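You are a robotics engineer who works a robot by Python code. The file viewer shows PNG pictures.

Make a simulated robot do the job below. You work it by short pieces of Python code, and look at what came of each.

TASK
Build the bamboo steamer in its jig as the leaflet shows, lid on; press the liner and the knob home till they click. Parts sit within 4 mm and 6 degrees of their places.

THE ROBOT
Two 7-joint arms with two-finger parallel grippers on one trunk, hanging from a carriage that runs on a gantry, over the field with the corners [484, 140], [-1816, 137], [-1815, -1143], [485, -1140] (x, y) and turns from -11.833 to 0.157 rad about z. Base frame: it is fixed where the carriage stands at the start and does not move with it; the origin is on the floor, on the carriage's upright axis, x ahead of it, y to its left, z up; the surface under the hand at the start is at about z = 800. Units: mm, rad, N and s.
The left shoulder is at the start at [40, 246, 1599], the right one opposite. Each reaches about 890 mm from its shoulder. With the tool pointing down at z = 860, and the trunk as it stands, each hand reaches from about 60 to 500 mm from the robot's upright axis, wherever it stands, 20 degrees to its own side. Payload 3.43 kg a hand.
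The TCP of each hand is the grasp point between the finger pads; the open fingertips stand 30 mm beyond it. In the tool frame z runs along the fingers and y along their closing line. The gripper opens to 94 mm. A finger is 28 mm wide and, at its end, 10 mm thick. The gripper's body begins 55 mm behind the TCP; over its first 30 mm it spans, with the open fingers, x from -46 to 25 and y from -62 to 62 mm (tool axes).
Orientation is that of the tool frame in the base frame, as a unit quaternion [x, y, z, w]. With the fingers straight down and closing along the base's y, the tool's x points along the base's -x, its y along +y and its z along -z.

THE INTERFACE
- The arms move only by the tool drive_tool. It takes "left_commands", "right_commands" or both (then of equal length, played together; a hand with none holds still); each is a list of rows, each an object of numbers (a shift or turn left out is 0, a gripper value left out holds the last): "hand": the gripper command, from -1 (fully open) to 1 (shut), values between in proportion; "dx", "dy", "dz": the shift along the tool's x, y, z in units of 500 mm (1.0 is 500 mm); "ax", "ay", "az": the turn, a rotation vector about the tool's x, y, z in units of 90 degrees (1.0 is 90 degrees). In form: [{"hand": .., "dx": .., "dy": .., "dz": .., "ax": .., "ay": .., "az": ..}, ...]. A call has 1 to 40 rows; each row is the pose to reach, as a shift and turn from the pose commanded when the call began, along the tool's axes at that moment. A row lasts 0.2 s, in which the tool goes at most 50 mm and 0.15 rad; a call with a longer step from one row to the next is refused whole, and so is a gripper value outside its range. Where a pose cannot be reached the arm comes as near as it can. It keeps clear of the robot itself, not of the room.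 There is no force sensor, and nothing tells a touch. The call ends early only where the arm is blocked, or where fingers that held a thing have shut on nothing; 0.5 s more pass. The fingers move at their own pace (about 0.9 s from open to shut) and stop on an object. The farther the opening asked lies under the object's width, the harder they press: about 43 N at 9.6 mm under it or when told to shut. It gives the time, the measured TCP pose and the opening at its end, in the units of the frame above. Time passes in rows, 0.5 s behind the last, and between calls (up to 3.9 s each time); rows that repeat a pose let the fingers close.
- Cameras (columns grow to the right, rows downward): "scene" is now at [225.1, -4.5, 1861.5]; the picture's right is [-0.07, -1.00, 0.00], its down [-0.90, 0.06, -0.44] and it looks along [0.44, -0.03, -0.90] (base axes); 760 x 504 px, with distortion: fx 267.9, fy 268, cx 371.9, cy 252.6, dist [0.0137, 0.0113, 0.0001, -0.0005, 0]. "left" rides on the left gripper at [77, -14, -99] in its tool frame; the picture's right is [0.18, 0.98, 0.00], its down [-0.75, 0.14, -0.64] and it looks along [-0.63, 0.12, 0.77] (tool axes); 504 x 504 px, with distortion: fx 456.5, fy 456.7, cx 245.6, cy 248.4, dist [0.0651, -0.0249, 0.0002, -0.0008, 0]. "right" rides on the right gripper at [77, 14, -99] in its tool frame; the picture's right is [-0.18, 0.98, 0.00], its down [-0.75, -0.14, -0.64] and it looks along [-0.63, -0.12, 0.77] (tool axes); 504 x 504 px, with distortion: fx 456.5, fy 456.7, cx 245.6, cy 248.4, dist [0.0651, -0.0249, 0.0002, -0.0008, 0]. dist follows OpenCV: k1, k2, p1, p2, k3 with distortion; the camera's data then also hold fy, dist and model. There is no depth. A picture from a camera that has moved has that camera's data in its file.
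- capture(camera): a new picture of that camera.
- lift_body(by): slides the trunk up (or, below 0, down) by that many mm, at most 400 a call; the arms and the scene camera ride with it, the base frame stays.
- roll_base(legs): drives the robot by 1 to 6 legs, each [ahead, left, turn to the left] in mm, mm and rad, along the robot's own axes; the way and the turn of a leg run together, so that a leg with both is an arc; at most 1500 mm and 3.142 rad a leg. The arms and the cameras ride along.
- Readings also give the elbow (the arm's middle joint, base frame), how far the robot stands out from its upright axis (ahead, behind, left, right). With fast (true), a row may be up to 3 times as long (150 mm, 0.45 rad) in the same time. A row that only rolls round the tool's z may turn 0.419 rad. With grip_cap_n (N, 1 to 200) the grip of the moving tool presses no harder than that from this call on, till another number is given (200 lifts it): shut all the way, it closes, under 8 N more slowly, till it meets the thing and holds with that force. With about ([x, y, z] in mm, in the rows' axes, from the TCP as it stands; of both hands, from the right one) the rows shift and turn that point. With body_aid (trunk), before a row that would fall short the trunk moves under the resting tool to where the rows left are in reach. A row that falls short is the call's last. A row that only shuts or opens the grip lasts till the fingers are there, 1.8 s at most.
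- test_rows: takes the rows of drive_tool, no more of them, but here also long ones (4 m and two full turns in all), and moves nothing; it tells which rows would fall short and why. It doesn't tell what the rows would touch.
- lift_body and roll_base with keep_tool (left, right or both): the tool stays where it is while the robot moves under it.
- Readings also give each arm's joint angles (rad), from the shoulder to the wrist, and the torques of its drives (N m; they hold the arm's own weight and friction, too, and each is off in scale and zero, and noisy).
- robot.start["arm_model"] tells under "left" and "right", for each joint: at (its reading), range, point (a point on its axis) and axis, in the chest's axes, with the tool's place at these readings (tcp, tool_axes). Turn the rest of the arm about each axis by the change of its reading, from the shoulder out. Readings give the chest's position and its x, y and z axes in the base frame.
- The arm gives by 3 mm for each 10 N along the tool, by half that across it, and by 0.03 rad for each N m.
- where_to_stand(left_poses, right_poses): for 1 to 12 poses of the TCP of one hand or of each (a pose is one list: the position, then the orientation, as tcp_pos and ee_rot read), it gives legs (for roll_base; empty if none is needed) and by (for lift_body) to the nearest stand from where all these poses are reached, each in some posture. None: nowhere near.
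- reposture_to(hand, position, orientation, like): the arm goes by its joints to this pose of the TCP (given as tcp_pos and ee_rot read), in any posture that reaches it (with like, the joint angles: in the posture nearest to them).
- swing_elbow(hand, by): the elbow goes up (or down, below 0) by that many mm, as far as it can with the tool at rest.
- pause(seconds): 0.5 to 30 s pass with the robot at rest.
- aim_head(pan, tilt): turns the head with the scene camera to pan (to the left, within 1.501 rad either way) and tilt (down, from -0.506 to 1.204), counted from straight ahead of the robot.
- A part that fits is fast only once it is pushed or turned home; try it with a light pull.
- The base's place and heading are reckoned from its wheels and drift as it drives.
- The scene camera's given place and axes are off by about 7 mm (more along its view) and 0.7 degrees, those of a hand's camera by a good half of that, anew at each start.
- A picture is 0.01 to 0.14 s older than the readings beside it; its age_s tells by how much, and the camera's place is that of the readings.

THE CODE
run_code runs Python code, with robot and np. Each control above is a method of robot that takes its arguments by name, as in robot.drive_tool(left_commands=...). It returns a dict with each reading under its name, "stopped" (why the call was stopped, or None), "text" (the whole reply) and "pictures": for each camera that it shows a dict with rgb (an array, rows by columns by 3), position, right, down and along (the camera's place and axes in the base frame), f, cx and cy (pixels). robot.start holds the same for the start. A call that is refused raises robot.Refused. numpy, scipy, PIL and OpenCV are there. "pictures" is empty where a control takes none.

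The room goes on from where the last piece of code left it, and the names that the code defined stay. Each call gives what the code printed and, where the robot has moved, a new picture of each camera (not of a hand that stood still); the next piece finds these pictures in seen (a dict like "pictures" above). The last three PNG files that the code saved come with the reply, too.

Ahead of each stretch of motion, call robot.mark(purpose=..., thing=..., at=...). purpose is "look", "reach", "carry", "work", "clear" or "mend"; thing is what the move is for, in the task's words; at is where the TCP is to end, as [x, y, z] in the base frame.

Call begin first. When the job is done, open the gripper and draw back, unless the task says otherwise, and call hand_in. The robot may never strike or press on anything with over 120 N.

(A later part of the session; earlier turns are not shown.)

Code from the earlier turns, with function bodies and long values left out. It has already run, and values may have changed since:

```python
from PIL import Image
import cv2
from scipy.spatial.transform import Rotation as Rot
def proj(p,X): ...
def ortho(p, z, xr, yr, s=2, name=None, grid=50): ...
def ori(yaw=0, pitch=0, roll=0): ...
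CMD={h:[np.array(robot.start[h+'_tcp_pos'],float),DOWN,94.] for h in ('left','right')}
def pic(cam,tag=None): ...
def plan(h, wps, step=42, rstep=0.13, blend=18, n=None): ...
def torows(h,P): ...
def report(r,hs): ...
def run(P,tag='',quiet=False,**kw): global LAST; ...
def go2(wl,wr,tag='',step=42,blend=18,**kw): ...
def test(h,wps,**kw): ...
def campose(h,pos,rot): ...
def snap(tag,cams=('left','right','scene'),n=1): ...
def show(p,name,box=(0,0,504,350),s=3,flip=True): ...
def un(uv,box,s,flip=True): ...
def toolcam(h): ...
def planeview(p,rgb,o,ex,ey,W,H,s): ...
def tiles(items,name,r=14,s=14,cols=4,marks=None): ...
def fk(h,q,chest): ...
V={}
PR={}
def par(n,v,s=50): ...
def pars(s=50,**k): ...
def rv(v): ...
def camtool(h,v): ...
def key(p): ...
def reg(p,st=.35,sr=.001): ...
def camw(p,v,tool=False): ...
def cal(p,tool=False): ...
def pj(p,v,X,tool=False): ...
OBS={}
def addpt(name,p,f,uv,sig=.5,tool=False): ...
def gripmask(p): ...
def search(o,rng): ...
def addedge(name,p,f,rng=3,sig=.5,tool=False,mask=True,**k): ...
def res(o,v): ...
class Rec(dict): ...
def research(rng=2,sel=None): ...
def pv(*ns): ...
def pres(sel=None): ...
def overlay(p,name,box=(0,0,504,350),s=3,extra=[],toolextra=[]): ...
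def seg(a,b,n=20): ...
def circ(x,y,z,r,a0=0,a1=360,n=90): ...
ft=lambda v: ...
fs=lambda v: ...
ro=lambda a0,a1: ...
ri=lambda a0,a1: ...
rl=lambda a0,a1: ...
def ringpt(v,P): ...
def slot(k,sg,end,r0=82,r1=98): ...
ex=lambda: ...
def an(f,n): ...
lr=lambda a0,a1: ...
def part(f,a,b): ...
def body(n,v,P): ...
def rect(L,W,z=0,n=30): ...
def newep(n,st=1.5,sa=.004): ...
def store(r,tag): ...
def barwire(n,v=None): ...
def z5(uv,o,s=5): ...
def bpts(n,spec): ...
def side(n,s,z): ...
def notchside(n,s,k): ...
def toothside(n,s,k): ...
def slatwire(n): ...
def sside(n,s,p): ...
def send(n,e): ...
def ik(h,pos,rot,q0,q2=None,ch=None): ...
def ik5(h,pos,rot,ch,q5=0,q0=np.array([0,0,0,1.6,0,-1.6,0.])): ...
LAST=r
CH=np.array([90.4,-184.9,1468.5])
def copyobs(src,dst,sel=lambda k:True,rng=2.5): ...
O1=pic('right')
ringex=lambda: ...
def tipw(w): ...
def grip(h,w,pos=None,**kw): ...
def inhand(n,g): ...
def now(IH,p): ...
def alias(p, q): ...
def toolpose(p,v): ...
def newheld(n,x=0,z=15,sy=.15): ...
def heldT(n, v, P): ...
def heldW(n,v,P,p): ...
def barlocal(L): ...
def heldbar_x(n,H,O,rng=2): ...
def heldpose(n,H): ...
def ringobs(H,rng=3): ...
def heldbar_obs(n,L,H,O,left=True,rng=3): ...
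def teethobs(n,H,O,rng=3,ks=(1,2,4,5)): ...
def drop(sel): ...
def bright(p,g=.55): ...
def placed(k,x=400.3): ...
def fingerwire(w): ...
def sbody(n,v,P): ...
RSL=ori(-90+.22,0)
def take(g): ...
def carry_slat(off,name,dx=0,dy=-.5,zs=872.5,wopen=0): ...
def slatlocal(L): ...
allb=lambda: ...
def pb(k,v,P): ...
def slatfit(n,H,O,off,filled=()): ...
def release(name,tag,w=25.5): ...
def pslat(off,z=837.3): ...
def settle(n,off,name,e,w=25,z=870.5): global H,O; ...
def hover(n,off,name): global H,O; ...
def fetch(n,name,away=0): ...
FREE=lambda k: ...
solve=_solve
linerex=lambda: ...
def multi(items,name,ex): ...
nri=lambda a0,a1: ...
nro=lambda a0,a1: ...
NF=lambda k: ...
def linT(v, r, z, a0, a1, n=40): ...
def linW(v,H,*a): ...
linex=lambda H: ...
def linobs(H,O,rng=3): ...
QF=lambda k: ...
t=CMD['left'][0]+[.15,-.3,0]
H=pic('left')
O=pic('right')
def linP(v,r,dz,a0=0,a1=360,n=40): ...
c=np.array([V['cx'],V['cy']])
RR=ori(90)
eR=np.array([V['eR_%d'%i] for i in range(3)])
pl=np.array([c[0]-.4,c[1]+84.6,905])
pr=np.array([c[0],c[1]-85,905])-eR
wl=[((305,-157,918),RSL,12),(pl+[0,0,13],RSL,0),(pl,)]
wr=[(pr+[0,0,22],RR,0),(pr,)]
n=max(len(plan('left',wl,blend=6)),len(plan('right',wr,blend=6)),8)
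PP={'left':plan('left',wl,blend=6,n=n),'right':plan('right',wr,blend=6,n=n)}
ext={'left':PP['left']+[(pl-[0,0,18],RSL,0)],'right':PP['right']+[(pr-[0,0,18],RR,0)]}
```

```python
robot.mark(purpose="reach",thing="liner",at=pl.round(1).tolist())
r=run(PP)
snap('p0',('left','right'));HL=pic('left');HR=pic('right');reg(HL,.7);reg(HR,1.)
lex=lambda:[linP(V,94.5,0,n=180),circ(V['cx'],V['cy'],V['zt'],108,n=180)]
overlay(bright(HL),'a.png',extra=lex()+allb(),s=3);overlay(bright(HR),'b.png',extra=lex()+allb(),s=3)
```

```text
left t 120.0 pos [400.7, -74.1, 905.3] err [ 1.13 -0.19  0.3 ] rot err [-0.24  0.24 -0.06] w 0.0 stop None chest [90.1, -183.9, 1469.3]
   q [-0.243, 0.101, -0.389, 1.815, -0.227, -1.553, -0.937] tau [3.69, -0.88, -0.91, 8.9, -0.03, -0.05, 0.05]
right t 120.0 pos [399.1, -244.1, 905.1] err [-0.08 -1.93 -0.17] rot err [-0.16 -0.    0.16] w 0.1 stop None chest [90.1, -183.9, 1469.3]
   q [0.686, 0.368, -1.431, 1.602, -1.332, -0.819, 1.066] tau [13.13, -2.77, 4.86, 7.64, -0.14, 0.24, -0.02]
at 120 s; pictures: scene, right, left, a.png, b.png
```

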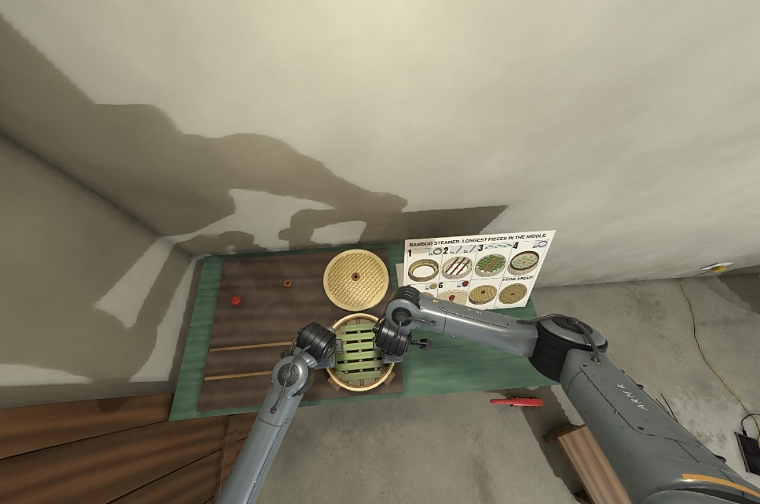

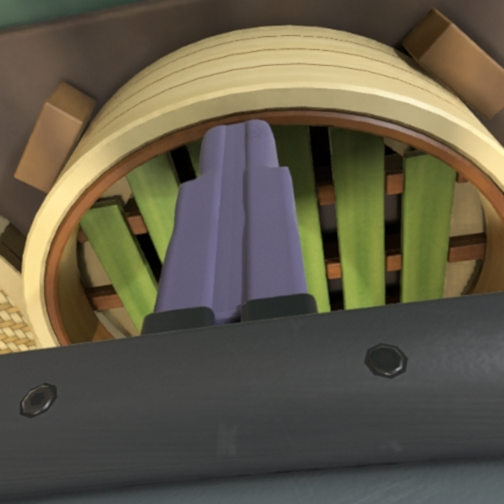

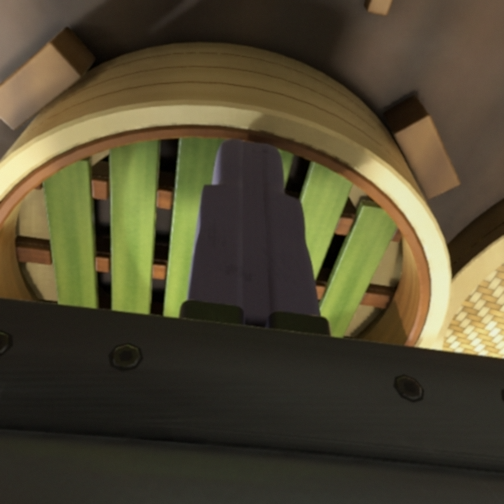

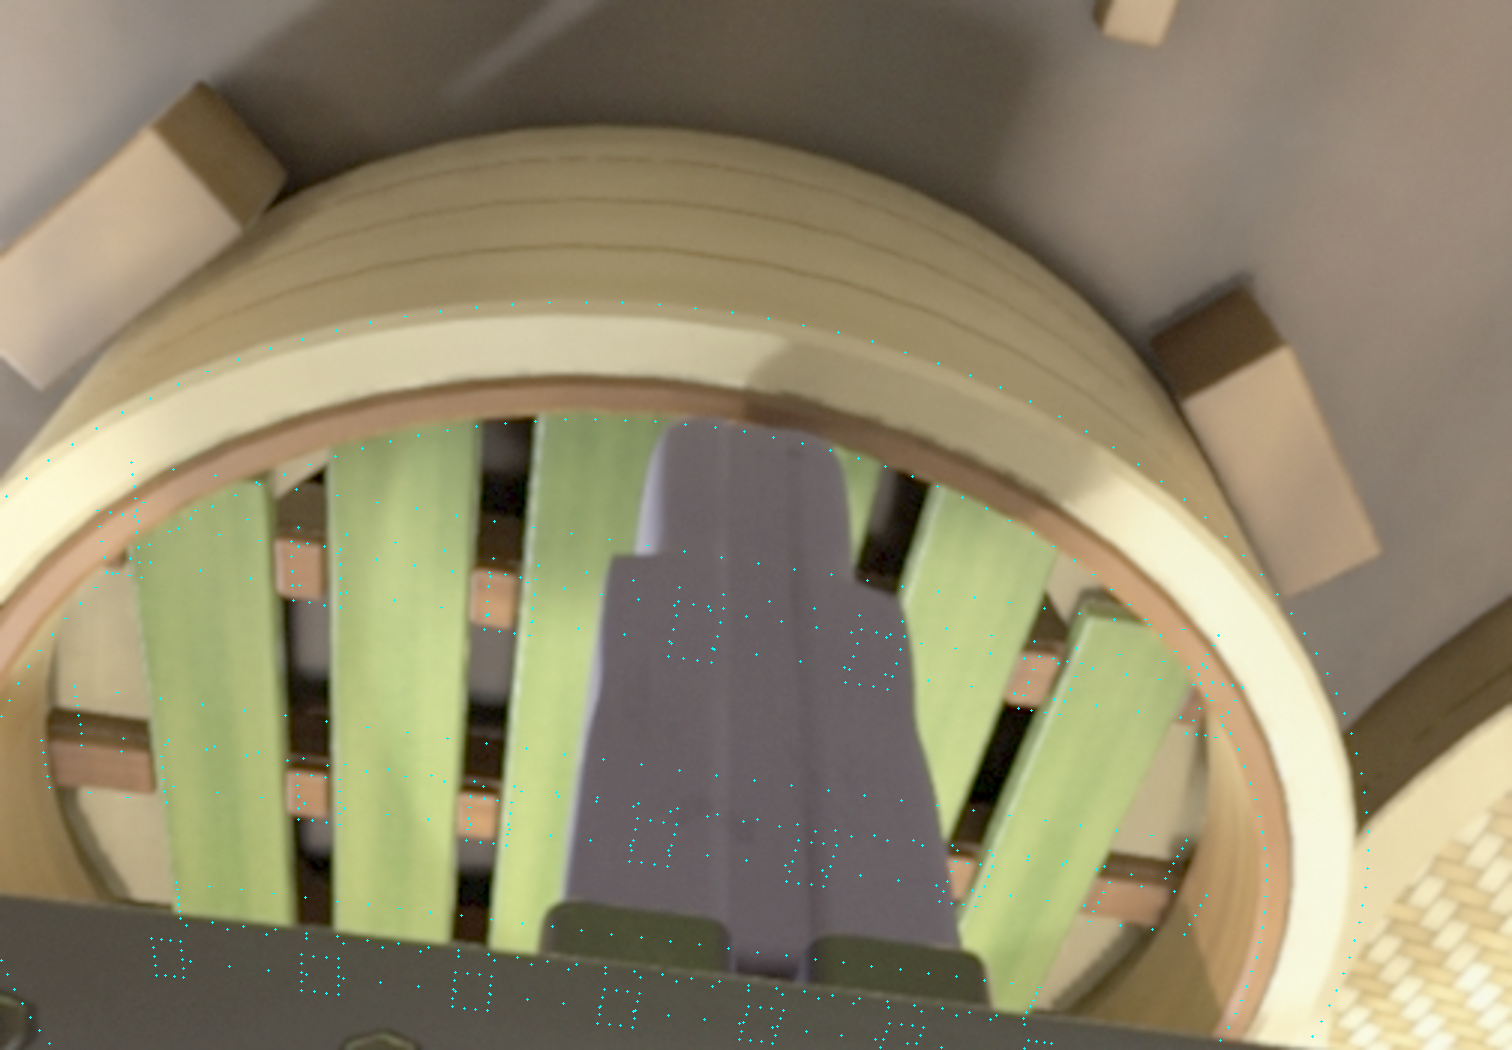

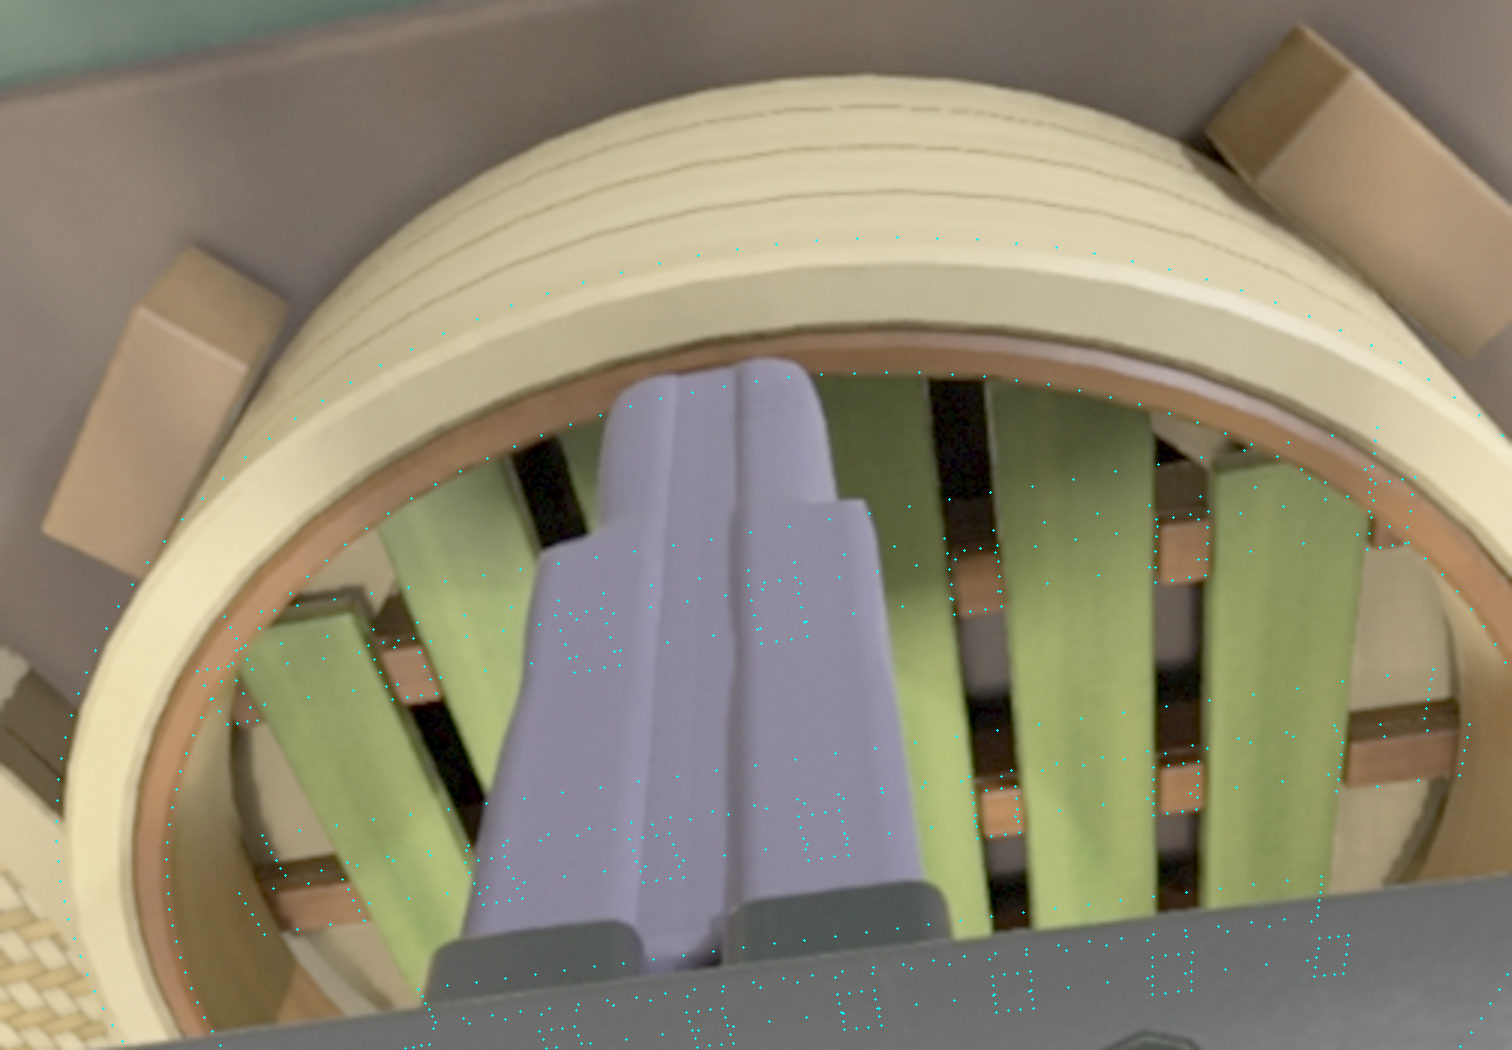

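```python
OBS.clear();par('re',100,1);par('rg',108,.3);par('zg',854.5,2);par('mri',94.5,.3)
def pressobs(p,a0,mzname,rng=4):
    addedge('li',p,lambda v:circ(v['cx'],v['cy'],v[mzname],v['mri'],a0-55,a0+55,60),rng,neff=12)
    addedge('re',p,lambda v:circ(v['cx'],v['cy'],v['zt'],v['re'],a0-60,a0+60,60),rng,neff=12)
    addedge('rb',p,lambda v:circ(v['cx'],v['cy'],v['nb'],v['rg'],a0-38,a0+38,60),rng,neff=6)
    for k in(-1,0,1):
        for j in range(1,6):
            for s in(-1,1):addedge('t%d%d%d'%(k,j,s),p,(lambda k,x,s:lambda v:pb(k,v,seg((x-1.5,s*4.8,0),(x+1.5,s*4.8,0),4)))(k,(j-3)*28,s),rng,neff=1)
pressobs(HL,90,'mz');pressobs(HR,270,'mz')
for i in range(2):solve(lambda k:k in('mz','re','nb','mri') or '_p0_' in k);research(2)
pv('mz','re','nb','mri',*[key(p)+str(i) for p in(HL,HR) for i in range(3)]);pres(lambda k:k[-2:] in('li','re','rb'))
for p in(HL,HR):T,R=toolpose(p,V);print(T-[V['cx'],V['cy'],0])
```

```text
mz=868.26±0.27  re=99.81±0.09  nb=810.37±0.39  mri=94.90±0.11  left_p0_0=1.26±0.11  left_p0_1=0.48±0.16  left_p0_2=1.41±0.24  right_p0_0=0.16±0.11  right_p0_1=-1.04±0.15  right_p0_2=0.26±0.22
left_p0_li n49 -0.04/0.29; left_p0_re n57 0.13/0.26; left_p0_rb n60 0.10/0.20; right_p0_li n47 -0.04/0.25; right_p0_re n40 -0.07/0.55; right_p0_rb n58 0.21/0.21
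[  0.86  85.08 906.41]
[  0.17 -86.04 905.26]
at 120 s; pictures: none, as the robot has not moved
```

```python
pl=CMD['left'][0]+[-.5,0,0];pr=CMD['right'][0]+[0,.85,0]
robot.mark(purpose="work",thing="liner",at=[round(pl[0],1),round(pl[1],1),897])
def both(ds):return {'left':[(pl-[0,0,d+.6],RSL,0) for d in ds],'right':[(pr-[0,0,d],RR,0) for d in ds]}
tau0={h:np.array(LAST[h+'_joint torques']) for h in('left','right')}
r=run(both([2,4.5,7,9.5,12,14.5,17]))
def force(h,r,t0):
    p,R,pts,axs=fk(h,r[h+'_joint angles'],CH);J=np.cross(axs,p-pts);d=np.array(r[h+'_joint torques'])-t0
    return np.linalg.lstsq(J[:4],d[:4],rcond=None)[0],p
for h in tau0:print(h,force(h,r,tau0[h]))
snap('p1',('left','right'));HL1=pic('left');HR1=pic('right')
show(bright(HL1),'a.png',(0,0,504,350),3,False);show(bright(HR1),'b.png',(0,0,504,350),3,False)
```

```text
left t 121.6 pos [398.8, -74.4, 900.7] err [-0.27 -0.49 13.3 ] rot err [0.73 0.08 0.1 ] w 0.0 stop None chest [89.9, -183.6, 1469.8]
   q [-0.229, 0.117, -0.415, 1.794, -0.218, -1.545, -0.918] tau [-0.36, 1.23, -0.28, -2.69, 0.38, 2.48, -0.01]
right t 121.6 pos [399.3, -242.2, 900.3] err [ 0.12 -0.88 12.03] rot err [-0.73  0.08  0.16] w 0.1 stop None chest [89.9, -183.6, 1469.8]
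   q [0.73, 0.354, -1.499, 1.58, -1.297, -0.782, 1.084] tau [8.99, -0.43, 0.31, -0.43, 1.63, -0.56, -0.04]
left (array([ 0.01, -0.01, -0.04]), array([399.45, -74.03, 899.48]))
right (array([ 0.01,  0.01, -0.04]), array([ 400.84, -241.59,  900.  ]))
at 122 s; pictures: scene, right, left, a.png, b.png
```

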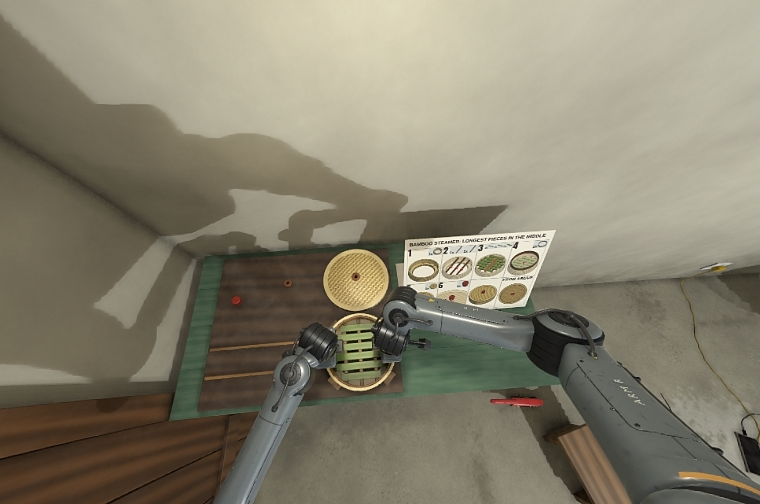

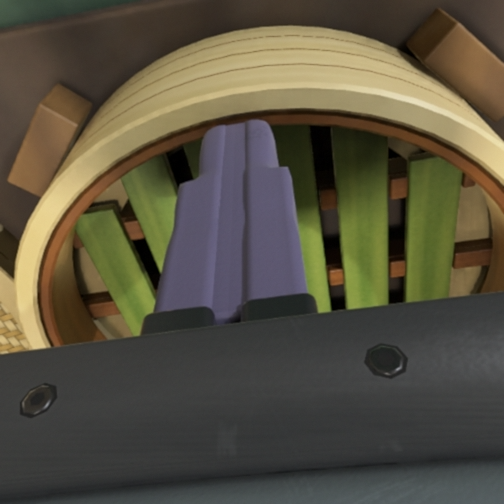

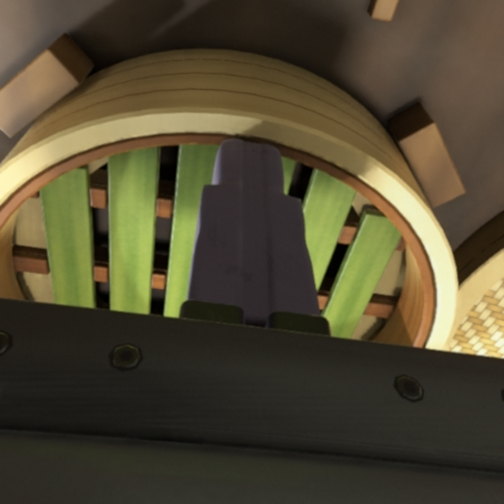

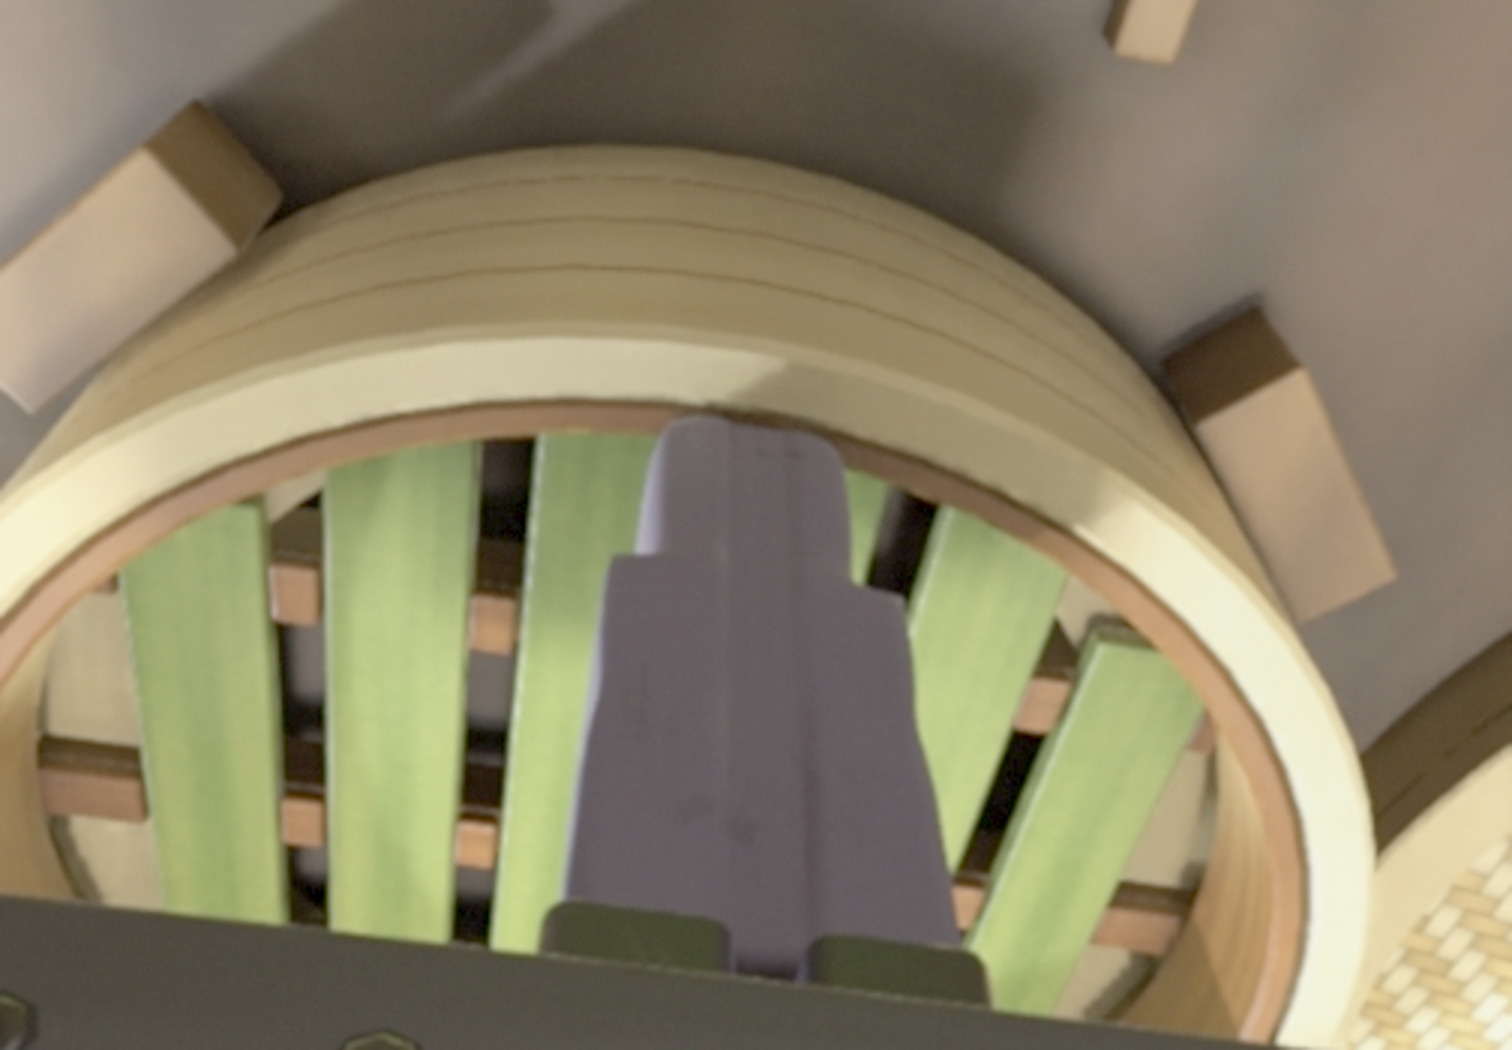

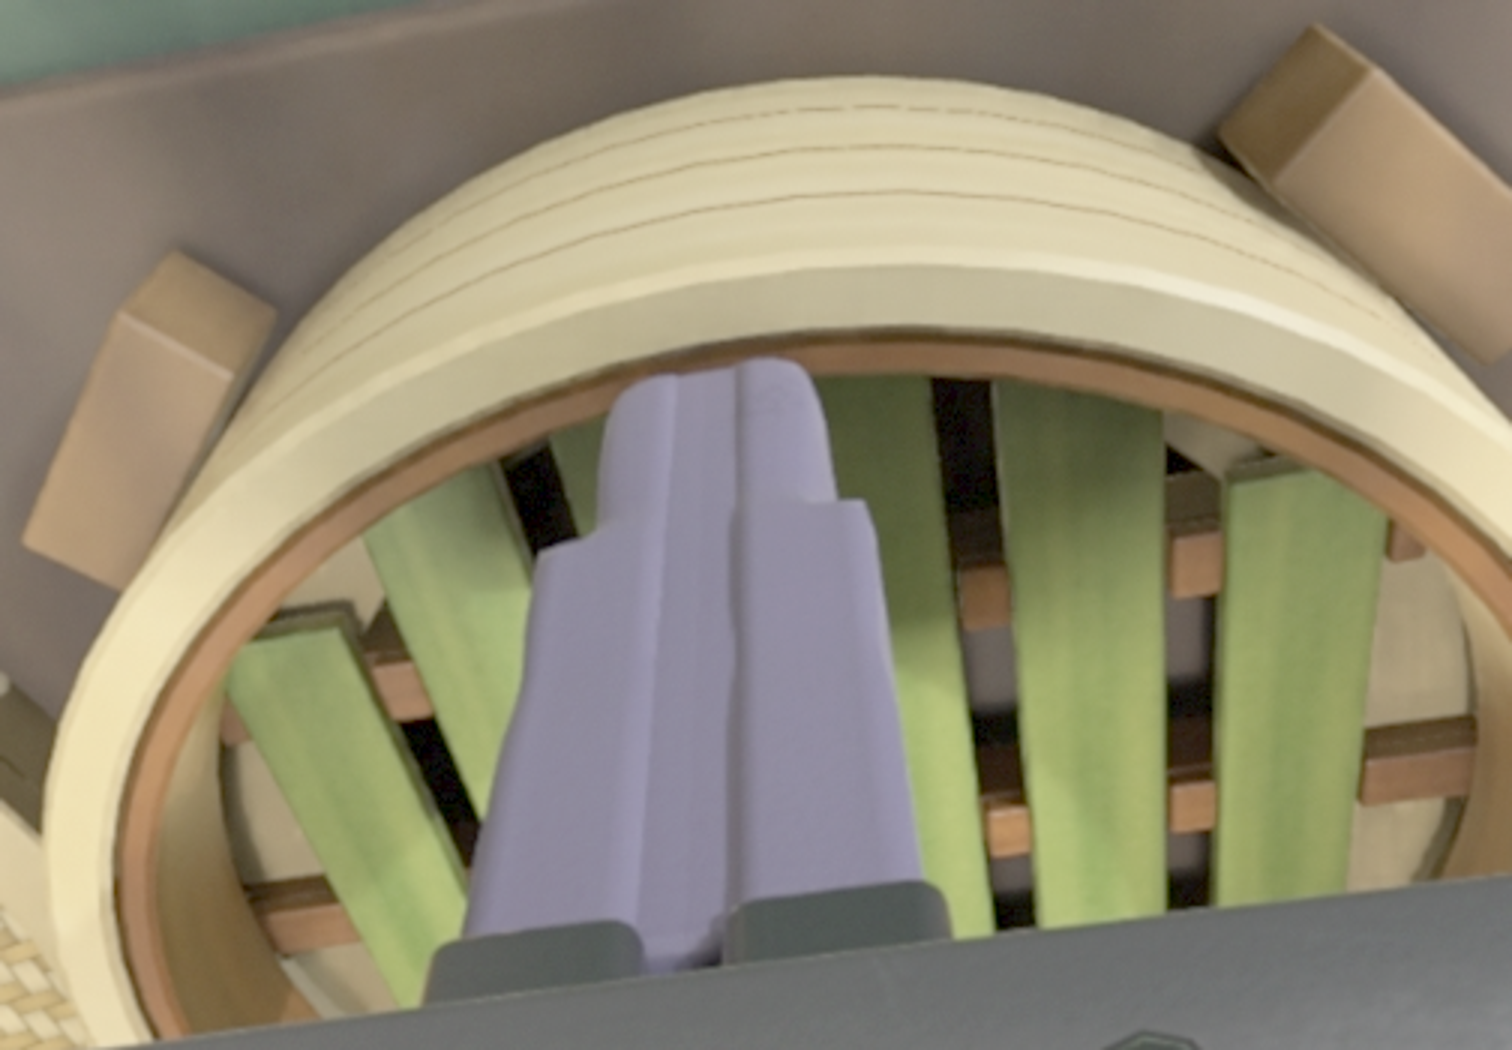

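```python
def regpress(p,r):
    reg(p,3,.01);h=p['cam'];P,R,_,_=fk(h,p['q'],CH);d=P-p['cmd'][0];a=(Rot.from_matrix(R)*p['cmd'][1].inv()).as_rotvec()
    d=np.array([0,0,d[2]]);a[2]=0
    for i in range(3):V[key(p)+str(i)]=d[i];PR[key(p)+str(i)]=(d[i],1.5);V[key(p)+str(i+3)]=a[i];PR[key(p)+str(i+3)]=(a[i],.003)
def fitpress(tag):
    a,b=pic('left',tag),pic('right',tag)
    for p,n in((a,'mzL'+tag),(b,'mzR'+tag)):regpress(p,LAST);par(n,867.5,3)
    pressobs(a,90,'mzL'+tag,5);pressobs(b,270,'mzR'+tag,5)
    for i in range(3):solve(lambda k:k in('mzL'+tag,'mzR'+tag) or '_%s_'%tag in k);research(2,lambda k:'_%s_'%tag in k)
    pv('mzL'+tag,'mzR'+tag);pres(lambda k:k[-2:] in('li','re','rb') and '_%s_'%tag in k)
    for p in(a,b):T,R=toolpose(p,V);print(T-[V['cx'],V['cy'],0],'tip edge',T+R@[14,0,31]-[V['cx'],V['cy'],0])
fitpress('p1')
ims=[]
for p in(HL,HL1,HR,HR1):
    c=cal(bright(p));row=[]
    for a in(0,180):
        # unrolled view of the liner's inner wall, r=94.7
        A,Z=np.meshgrid(np.radians(a+np.linspace(-25,25,330)),np.linspace(872,828,220))
        P=np.stack([V['cx']+94.7*np.cos(A),V['cy']+94.7*np.sin(A),Z],-1).reshape(-1,3);U=proj(c,P).reshape(*A.shape,2).astype('f')
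        im=cv2.remap(c['rgb'],U[...,0],U[...,1],cv2.INTER_CUBIC)
        for z in(868,838):im[int((872-z)*5),::8]=(0,255,255)
        row.append(im)
    ims.append(np.vstack(row))
Image.fromarray(np.hstack(ims)).save('c.png')
```

```text
mzLp1=867.41±0.21  mzRp1=867.05±0.25
left_p1_li n48 -0.06/0.26; left_p1_re n50 0.00/0.13; left_p1_rb n60 0.17/0.21; right_p1_li n48 0.04/0.33; right_p1_re n35 0.00/0.12; right_p1_rb n58 -0.00/0.11
[  0.44  84.87 901.03] tip edge [  0.24  99.19 870.18]
[  0.63 -83.78 900.36] tip edge [  0.6  -98.21 869.55]
at 122 s; pictures: c.png
```

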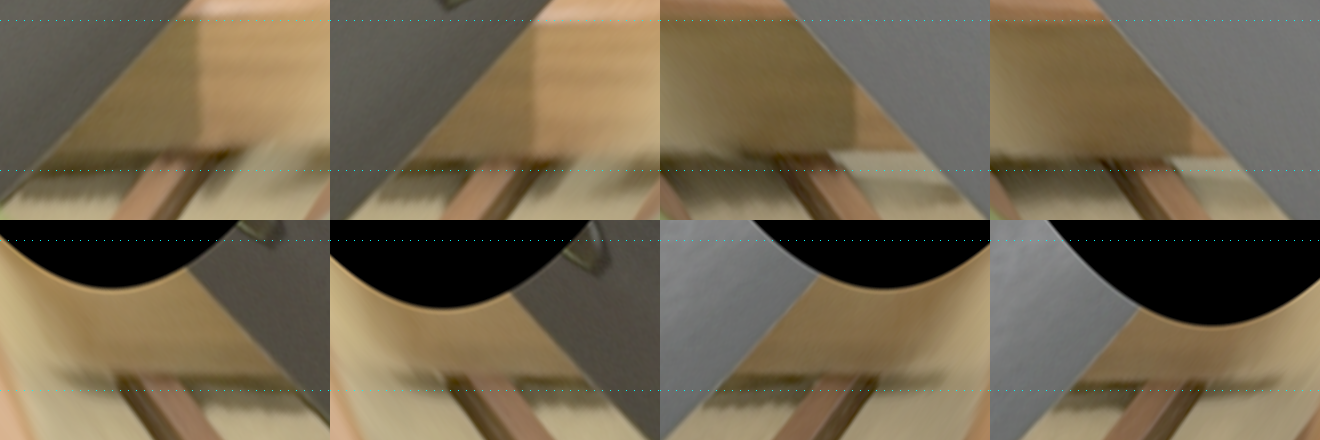

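```python
for k in [k for k in OBS if '_lb' in k]:del OBS[k]
par('lbr',94.8,1)
for tag,z in(('p0',841.5),('p1',840.2)):
    par('lbz'+tag,z,3)
    for p,rs in((pic('left',tag),((-22,30),(150,202))),(pic('right',tag),((-30,22),(158,210)))):
        for a0,a1 in rs:addedge('lb%d'%a0,p,(lambda a0,a1,tag:lambda v:circ(v['cx'],v['cy'],v['lbz'+tag],v['lbr'],a0,a1,50))(a0,a1,tag),2.5,neff=6)
for i in range(2):solve(lambda k:k.startswith('lb'));research(2,lambda k:'_lb' in k)
pv('lbr','lbzp0','lbzp1');pres(lambda k:'_lb' in k)
ims=[]
for p in(HL,HR,HL1,HR1):
    c=cal(bright(p));row=[]
    for xr in((455,505),(295,345)):
        im=ortho(c,838,xr,(V['cy']-75,V['cy']+75),5).copy()
        for a in np.radians(np.arange(0,360,2)):
            x,y=V['cx']+94.8*np.cos(a),94.8*np.sin(a);cv2.circle(im,(int((75-y)*5),int((xr[1]-x)*5)),1,(0,255,255),-1)
        row.append(im)
    ims.append(np.hstack(row))
Image.fromarray(np.vstack(ims)).save('c.png')
for tg in('p0','p1','rs1','rs6','hs6','r4','g3b'):p=pic('left',tg);print(tg,p['cmd'][0],fk('left',p['q'],CH)[0])
```

```text
lbr=94.96±0.09  lbzp0=840.98±0.21  lbzp1=840.03±0.21
left_p0_lb-22 n40 -0.73/0.73; left_p0_lb150 n39 0.26/0.32; right_p0_lb-30 n41 -0.06/0.24; right_p0_lb158 n38 0.34/0.35; left_p1_lb-22 n36 -0.07/0.14; left_p1_lb150 n37 -0.46/0.49; right_p1_lb-30 n37 0.03/0.13; right_p1_lb158 n37 0.73/0.73
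p0 [399.57 -73.91 905.  ] [399.77 -73.33 905.27]
p1 [399.07 -73.91 887.4 ] [399.45 -74.03 899.48]
rs1 [ 385.67 -158.76  869.7 ] [ 386.47 -157.73  870.38]
rs6 [ 442.   -158.24  870.1 ] [ 441.01 -157.34  869.45]
hs6 [ 441.75 -158.59  871.2 ] [ 441.22 -158.68  870.99]
r4 [ 414.04 -158.25  869.4 ] [ 413.87 -157.98  869.98]
g3b [503.42 329.27 839.7 ] [503.12 330.2  841.83]
at 122 s; pictures: c.png
```

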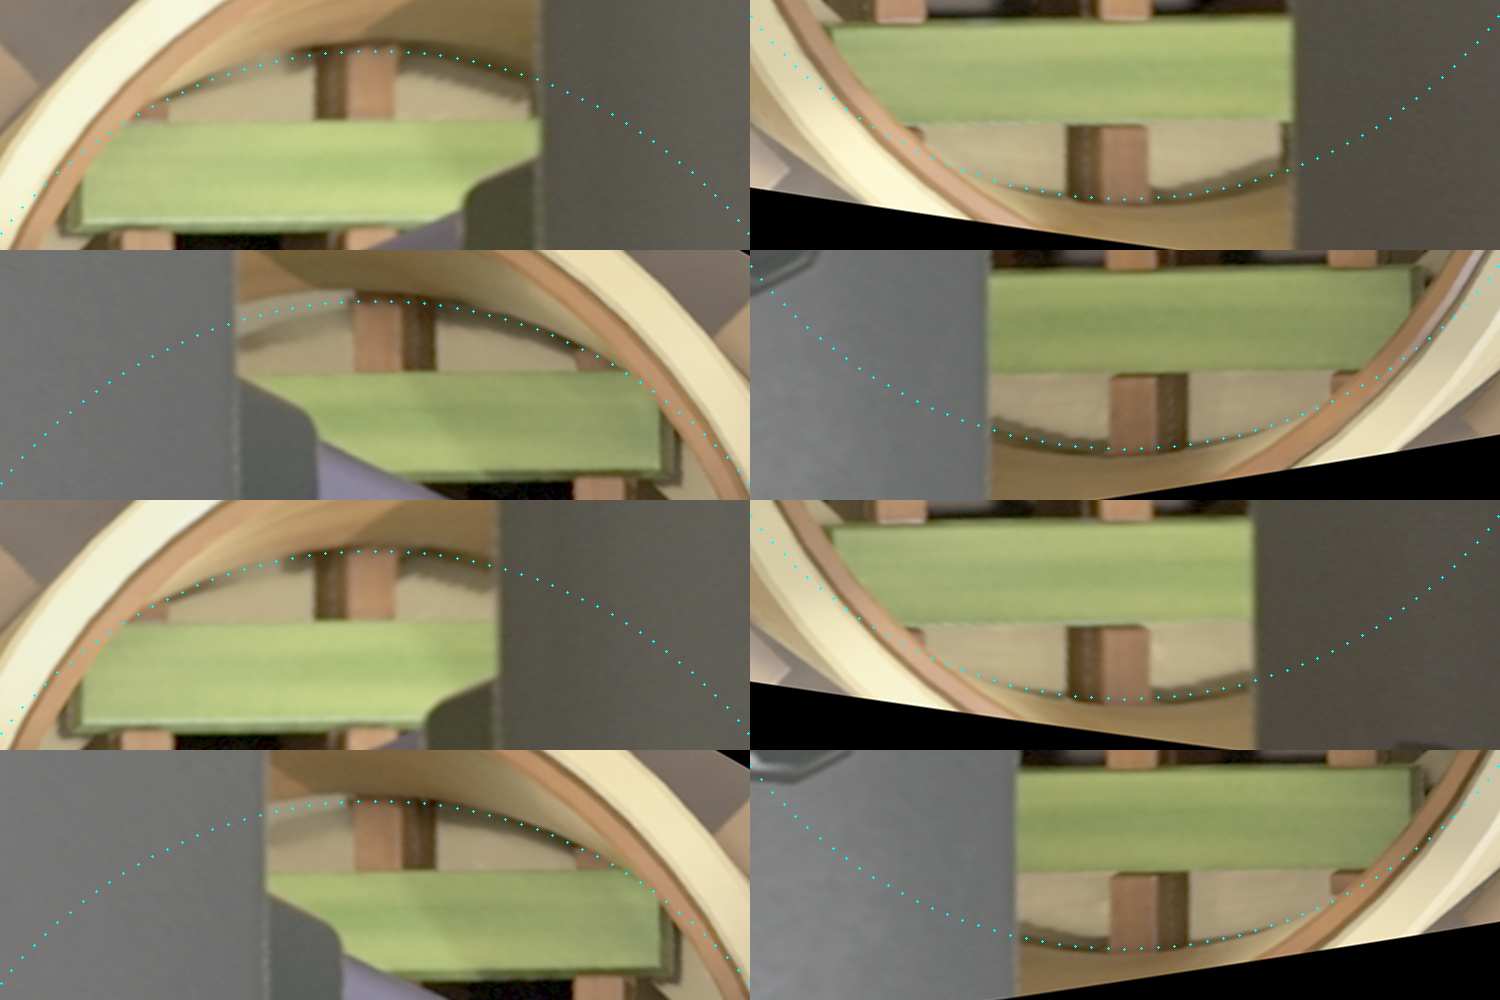

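```python
cx_,cy_=V['cx'],V['cy']
def PL(r,z):return np.array([cx_-.8,cy_+r-.5,z-.3])
def PRr(r,z):return np.array([cx_-.9,cy_-r+2.1,z])
def both2(L):return {'left':[(PL(r,z),RSL,0) for r,z in L],'right':[(PRr(r,z),RR,0) for r,z in L]}
robot.mark(purpose="work",thing="liner",at=PL(81.3,889).round(1).tolist())
r=run(both2([(85,895),(85,902),(82,903.5),(77,902),(76,893),(77.5,885),(80,884),(81.3,884)]))
snap('p2',('left','right'))
r=run(both2([(81.3,886),(81.3,888.5)]))
snap('p3',('left','right'))
Image.fromarray(np.vstack([np.hstack([cv2.resize(bright(pic(h,t))['rgb'][:350],None,fx=1.6,fy=1.6) for h in('left','right')]) for t in('p2','p3')])).save('c.png')
```

```text
left t 123.7 pos [399.2, -77.5, 883.7] err [0.03 0.21 0.  ] rot err [-0.16  0.16 -0.06] w 0.0 stop None chest [90.1, -183.8, 1469.0]
   q [-0.222, 0.115, -0.421, 1.744, -0.222, -1.496, -0.911] tau [3.6, -1.54, -0.05, 8.88, -0.01, -0.06, -0.1]
right t 123.7 pos [398.3, -238.2, 885.1] err [-0.77 -0.49  1.1 ] rot err [-0.16 -0.16  0.16] w 0.1 stop None chest [90.1, -183.8, 1469.0]
   q [0.71, 0.351, -1.511, 1.545, -1.225, -0.785, 1.021] tau [13.38, -3.16, 4.77, 6.68, -0.2, 0.22, 0.09]
left t 124.4 pos [399.2, -77.9, 888.0] err [ 0.03 -0.19 -0.2 ] rot err [-0.08  0.24 -0.06] w 0.0 stop None chest [90.1, -183.8, 1469.1]
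   q [-0.225, 0.113, -0.415, 1.759, -0.223, -1.508, -0.913] tau [4.46, -1.97, -0.8, 8.74, 0.14, 0.01, -0.02]
right t 124.4 pos [399.6, -238.1, 889.0] err [ 0.53 -0.39  0.5 ] rot err [-0.   -0.16  0.16] w 0.1 stop None chest [90.1, -183.8, 1469.1]
   q [0.714, 0.351, -1.506, 1.555, -1.241, -0.785, 1.035] tau [13.82, -3.17, 4.5, 7.19, -0.33, 0.25, 0.09]
at 124 s; pictures: scene, right, left, c.png
```

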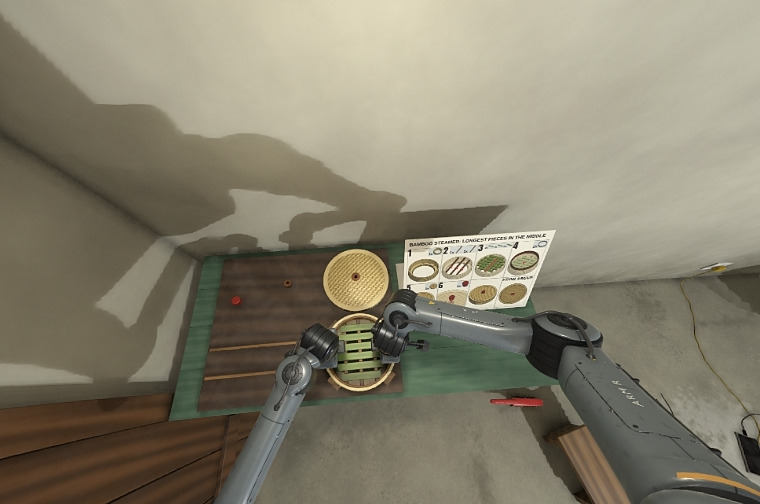

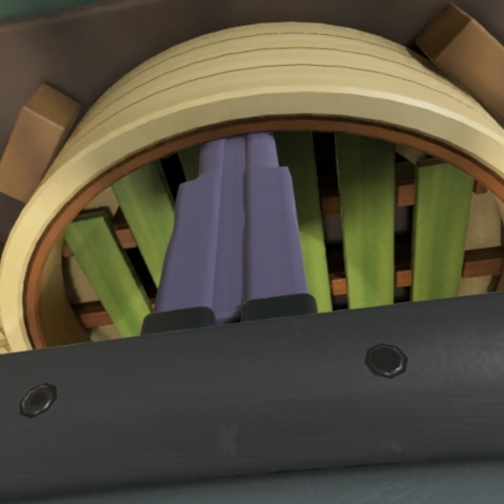

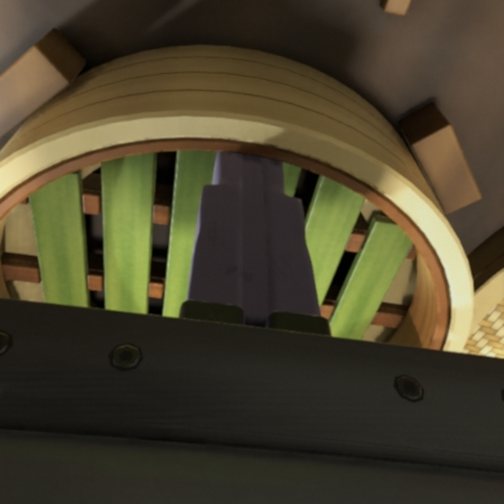

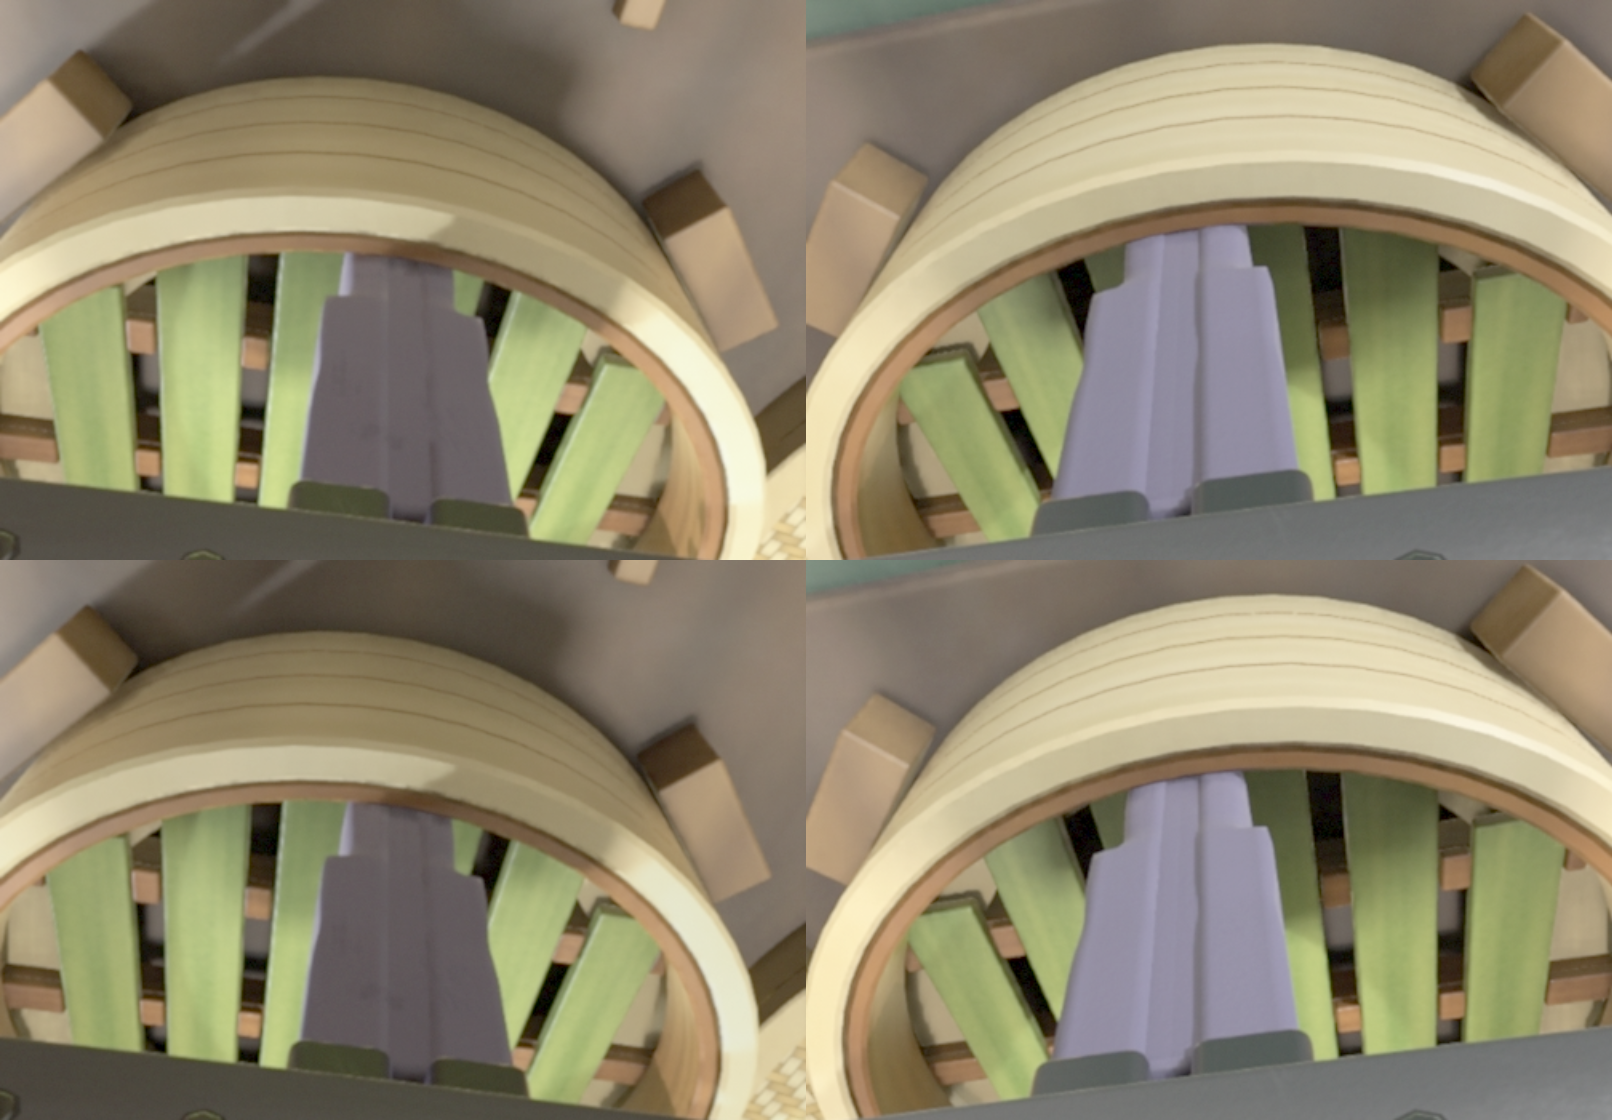

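```python
fitpress('p2');fitpress('p3')
```

```text
mzLp2=867.51±0.17  mzRp2=867.89±0.19
left_p2_li n45 -0.14/0.25; left_p2_re n47 0.01/0.13; left_p2_rb n59 0.16/0.18; right_p2_li n41 -0.10/0.29; right_p2_re n44 -0.13/0.24; right_p2_rb n60 0.85/0.85
[  0.45  80.79 884.77] tip edge [  0.28  94.73 853.74]
[  0.21 -80.52 884.86] tip edge [  0.16 -94.77 853.98]
mzLp3=867.55±0.19  mzRp3=866.95±0.23
left_p3_li n49 -0.12/0.23; left_p3_re n48 -0.01/0.10; left_p3_rb n60 0.19/0.22; right_p3_li n49 0.06/0.41; right_p3_re n31 -0.00/0.10; right_p3_rb n58 0.03/0.11
[  0.36  80.95 889.31] tip edge [  0.19  94.91 858.29]
[  0.5  -80.73 889.37] tip edge [  0.55 -94.8  858.4 ]
at 124 s; pictures: none, as the robot has not moved
```

```python
r=run(both2([(83,888.5)]))
snap('p4',('left','right'))
r=run(both2([(83,890.5),(83,892.5)]))
snap('p5',('left','right'))
Image.fromarray(np.vstack([np.hstack([cv2.resize(bright(pic(h,t))['rgb'][:350],None,fx=1.6,fy=1.6) for h in('left','right')]) for t in('p4','p5')])).save('c.png')
fitpress('p4')
for h in('left','right'):
    a,b=[cv2.cvtColor(pic(h,t)['rgb'],cv2.COLOR_RGB2GRAY) for t in('p4','p5')]
    pts=np.float32([[[481,201]],[[83,62]],[[157,215]],[[92,200]],[[440,300]],[[200,139]]] if h=='left' else [[[42,86]],[[416,40]],[[335,205]],[[404,200]],[[30,300]],[[300,116]]])
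    q,_,_=cv2.calcOpticalFlowPyrLK(a,b,pts,None,winSize=(17,17),maxLevel=2);print(h,'jig,jig,tooth,tooth,liner,liner',(q-pts).reshape(-1,2).round(1).tolist())
```

```text
left t 124.8 pos [398.9, -77.3, 890.0] err [-0.27 -1.29  1.8 ] rot err [-0.16  0.16 -0.06] w 0.0 stop None chest [90.1, -183.8, 1469.1]
   q [-0.227, 0.112, -0.41, 1.761, -0.227, -1.508, -0.916] tau [3.23, -0.36, 0.39, 8.64, 0.19, -0.34, -0.01]
right t 124.8 pos [398.2, -238.8, 889.9] err [-0.87  0.61  1.4 ] rot err [-0.08 -0.24  0.16] w 0.1 stop None chest [90.1, -183.8, 1469.1]
   q [0.714, 0.356, -1.506, 1.56, -1.241, -0.787, 1.037] tau [12.87, -1.13, 4.09, 6.62, -0.82, 0.11, 0.07]
left t 125.6 pos [399.1, -77.0, 892.3] err [-0.07 -0.99  0.1 ] rot err [-0.32  0.16 -0.06] w 0.0 stop None chest [90.0, -183.8, 1469.0]
   q [-0.232, 0.108, -0.405, 1.775, -0.229, -1.518, -0.92] tau [3.51, -0.45, 1.38, 8.87, 0.24, -0.3, 0.02]
right t 125.6 pos [398.9, -238.9, 894.4] err [-0.17  0.51  1.9 ] rot err [ 0.16 -0.16  0.  ] w 0.1 stop None chest [90.0, -183.8, 1469.0]
   q [0.717, 0.358, -1.501, 1.571, -1.255, -0.784, 1.047] tau [13.73, -1.47, 4.19, 6.24, -0.87, -0.14, 0.01]
mzLp4=867.50±0.19  mzRp4=867.17±0.23
left_p4_li n49 -0.14/0.24; left_p4_re n48 -0.02/0.12; left_p4_rb n60 0.23/0.27; right_p4_li n47 0.07/0.33; right_p4_re n29 -0.01/0.09; right_p4_rb n58 0.01/0.14
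[  0.57  82.06 889.54] tip edge [  0.43  95.98 858.51]
[ -0.43 -81.62 889.8 ] tip edge [ -0.36 -95.69 858.83]
left jig,jig,tooth,tooth,liner,liner [[-2.299999952316284, -5.300000190734863], [3.5999999046325684, -3.9000000953674316], [2.5999999046325684, -5.699999809265137], [3.299999952316284, -5.699999809265137], [-3.4000000953674316, 19.899999618530273], [29.899999618530273, -3.700000047683716]]
right jig,jig,tooth,tooth,liner,liner [[4.5, -3.9000000953674316], [-3.0999999046325684, -2.700000047683716], [-2.0, -6.699999809265137], [-2.9000000953674316, -5.400000095367432], [4.0, -4.0], [-2.299999952316284, -5.599999904632568]]
at 126 s; pictures: scene, right, left, c.png
```

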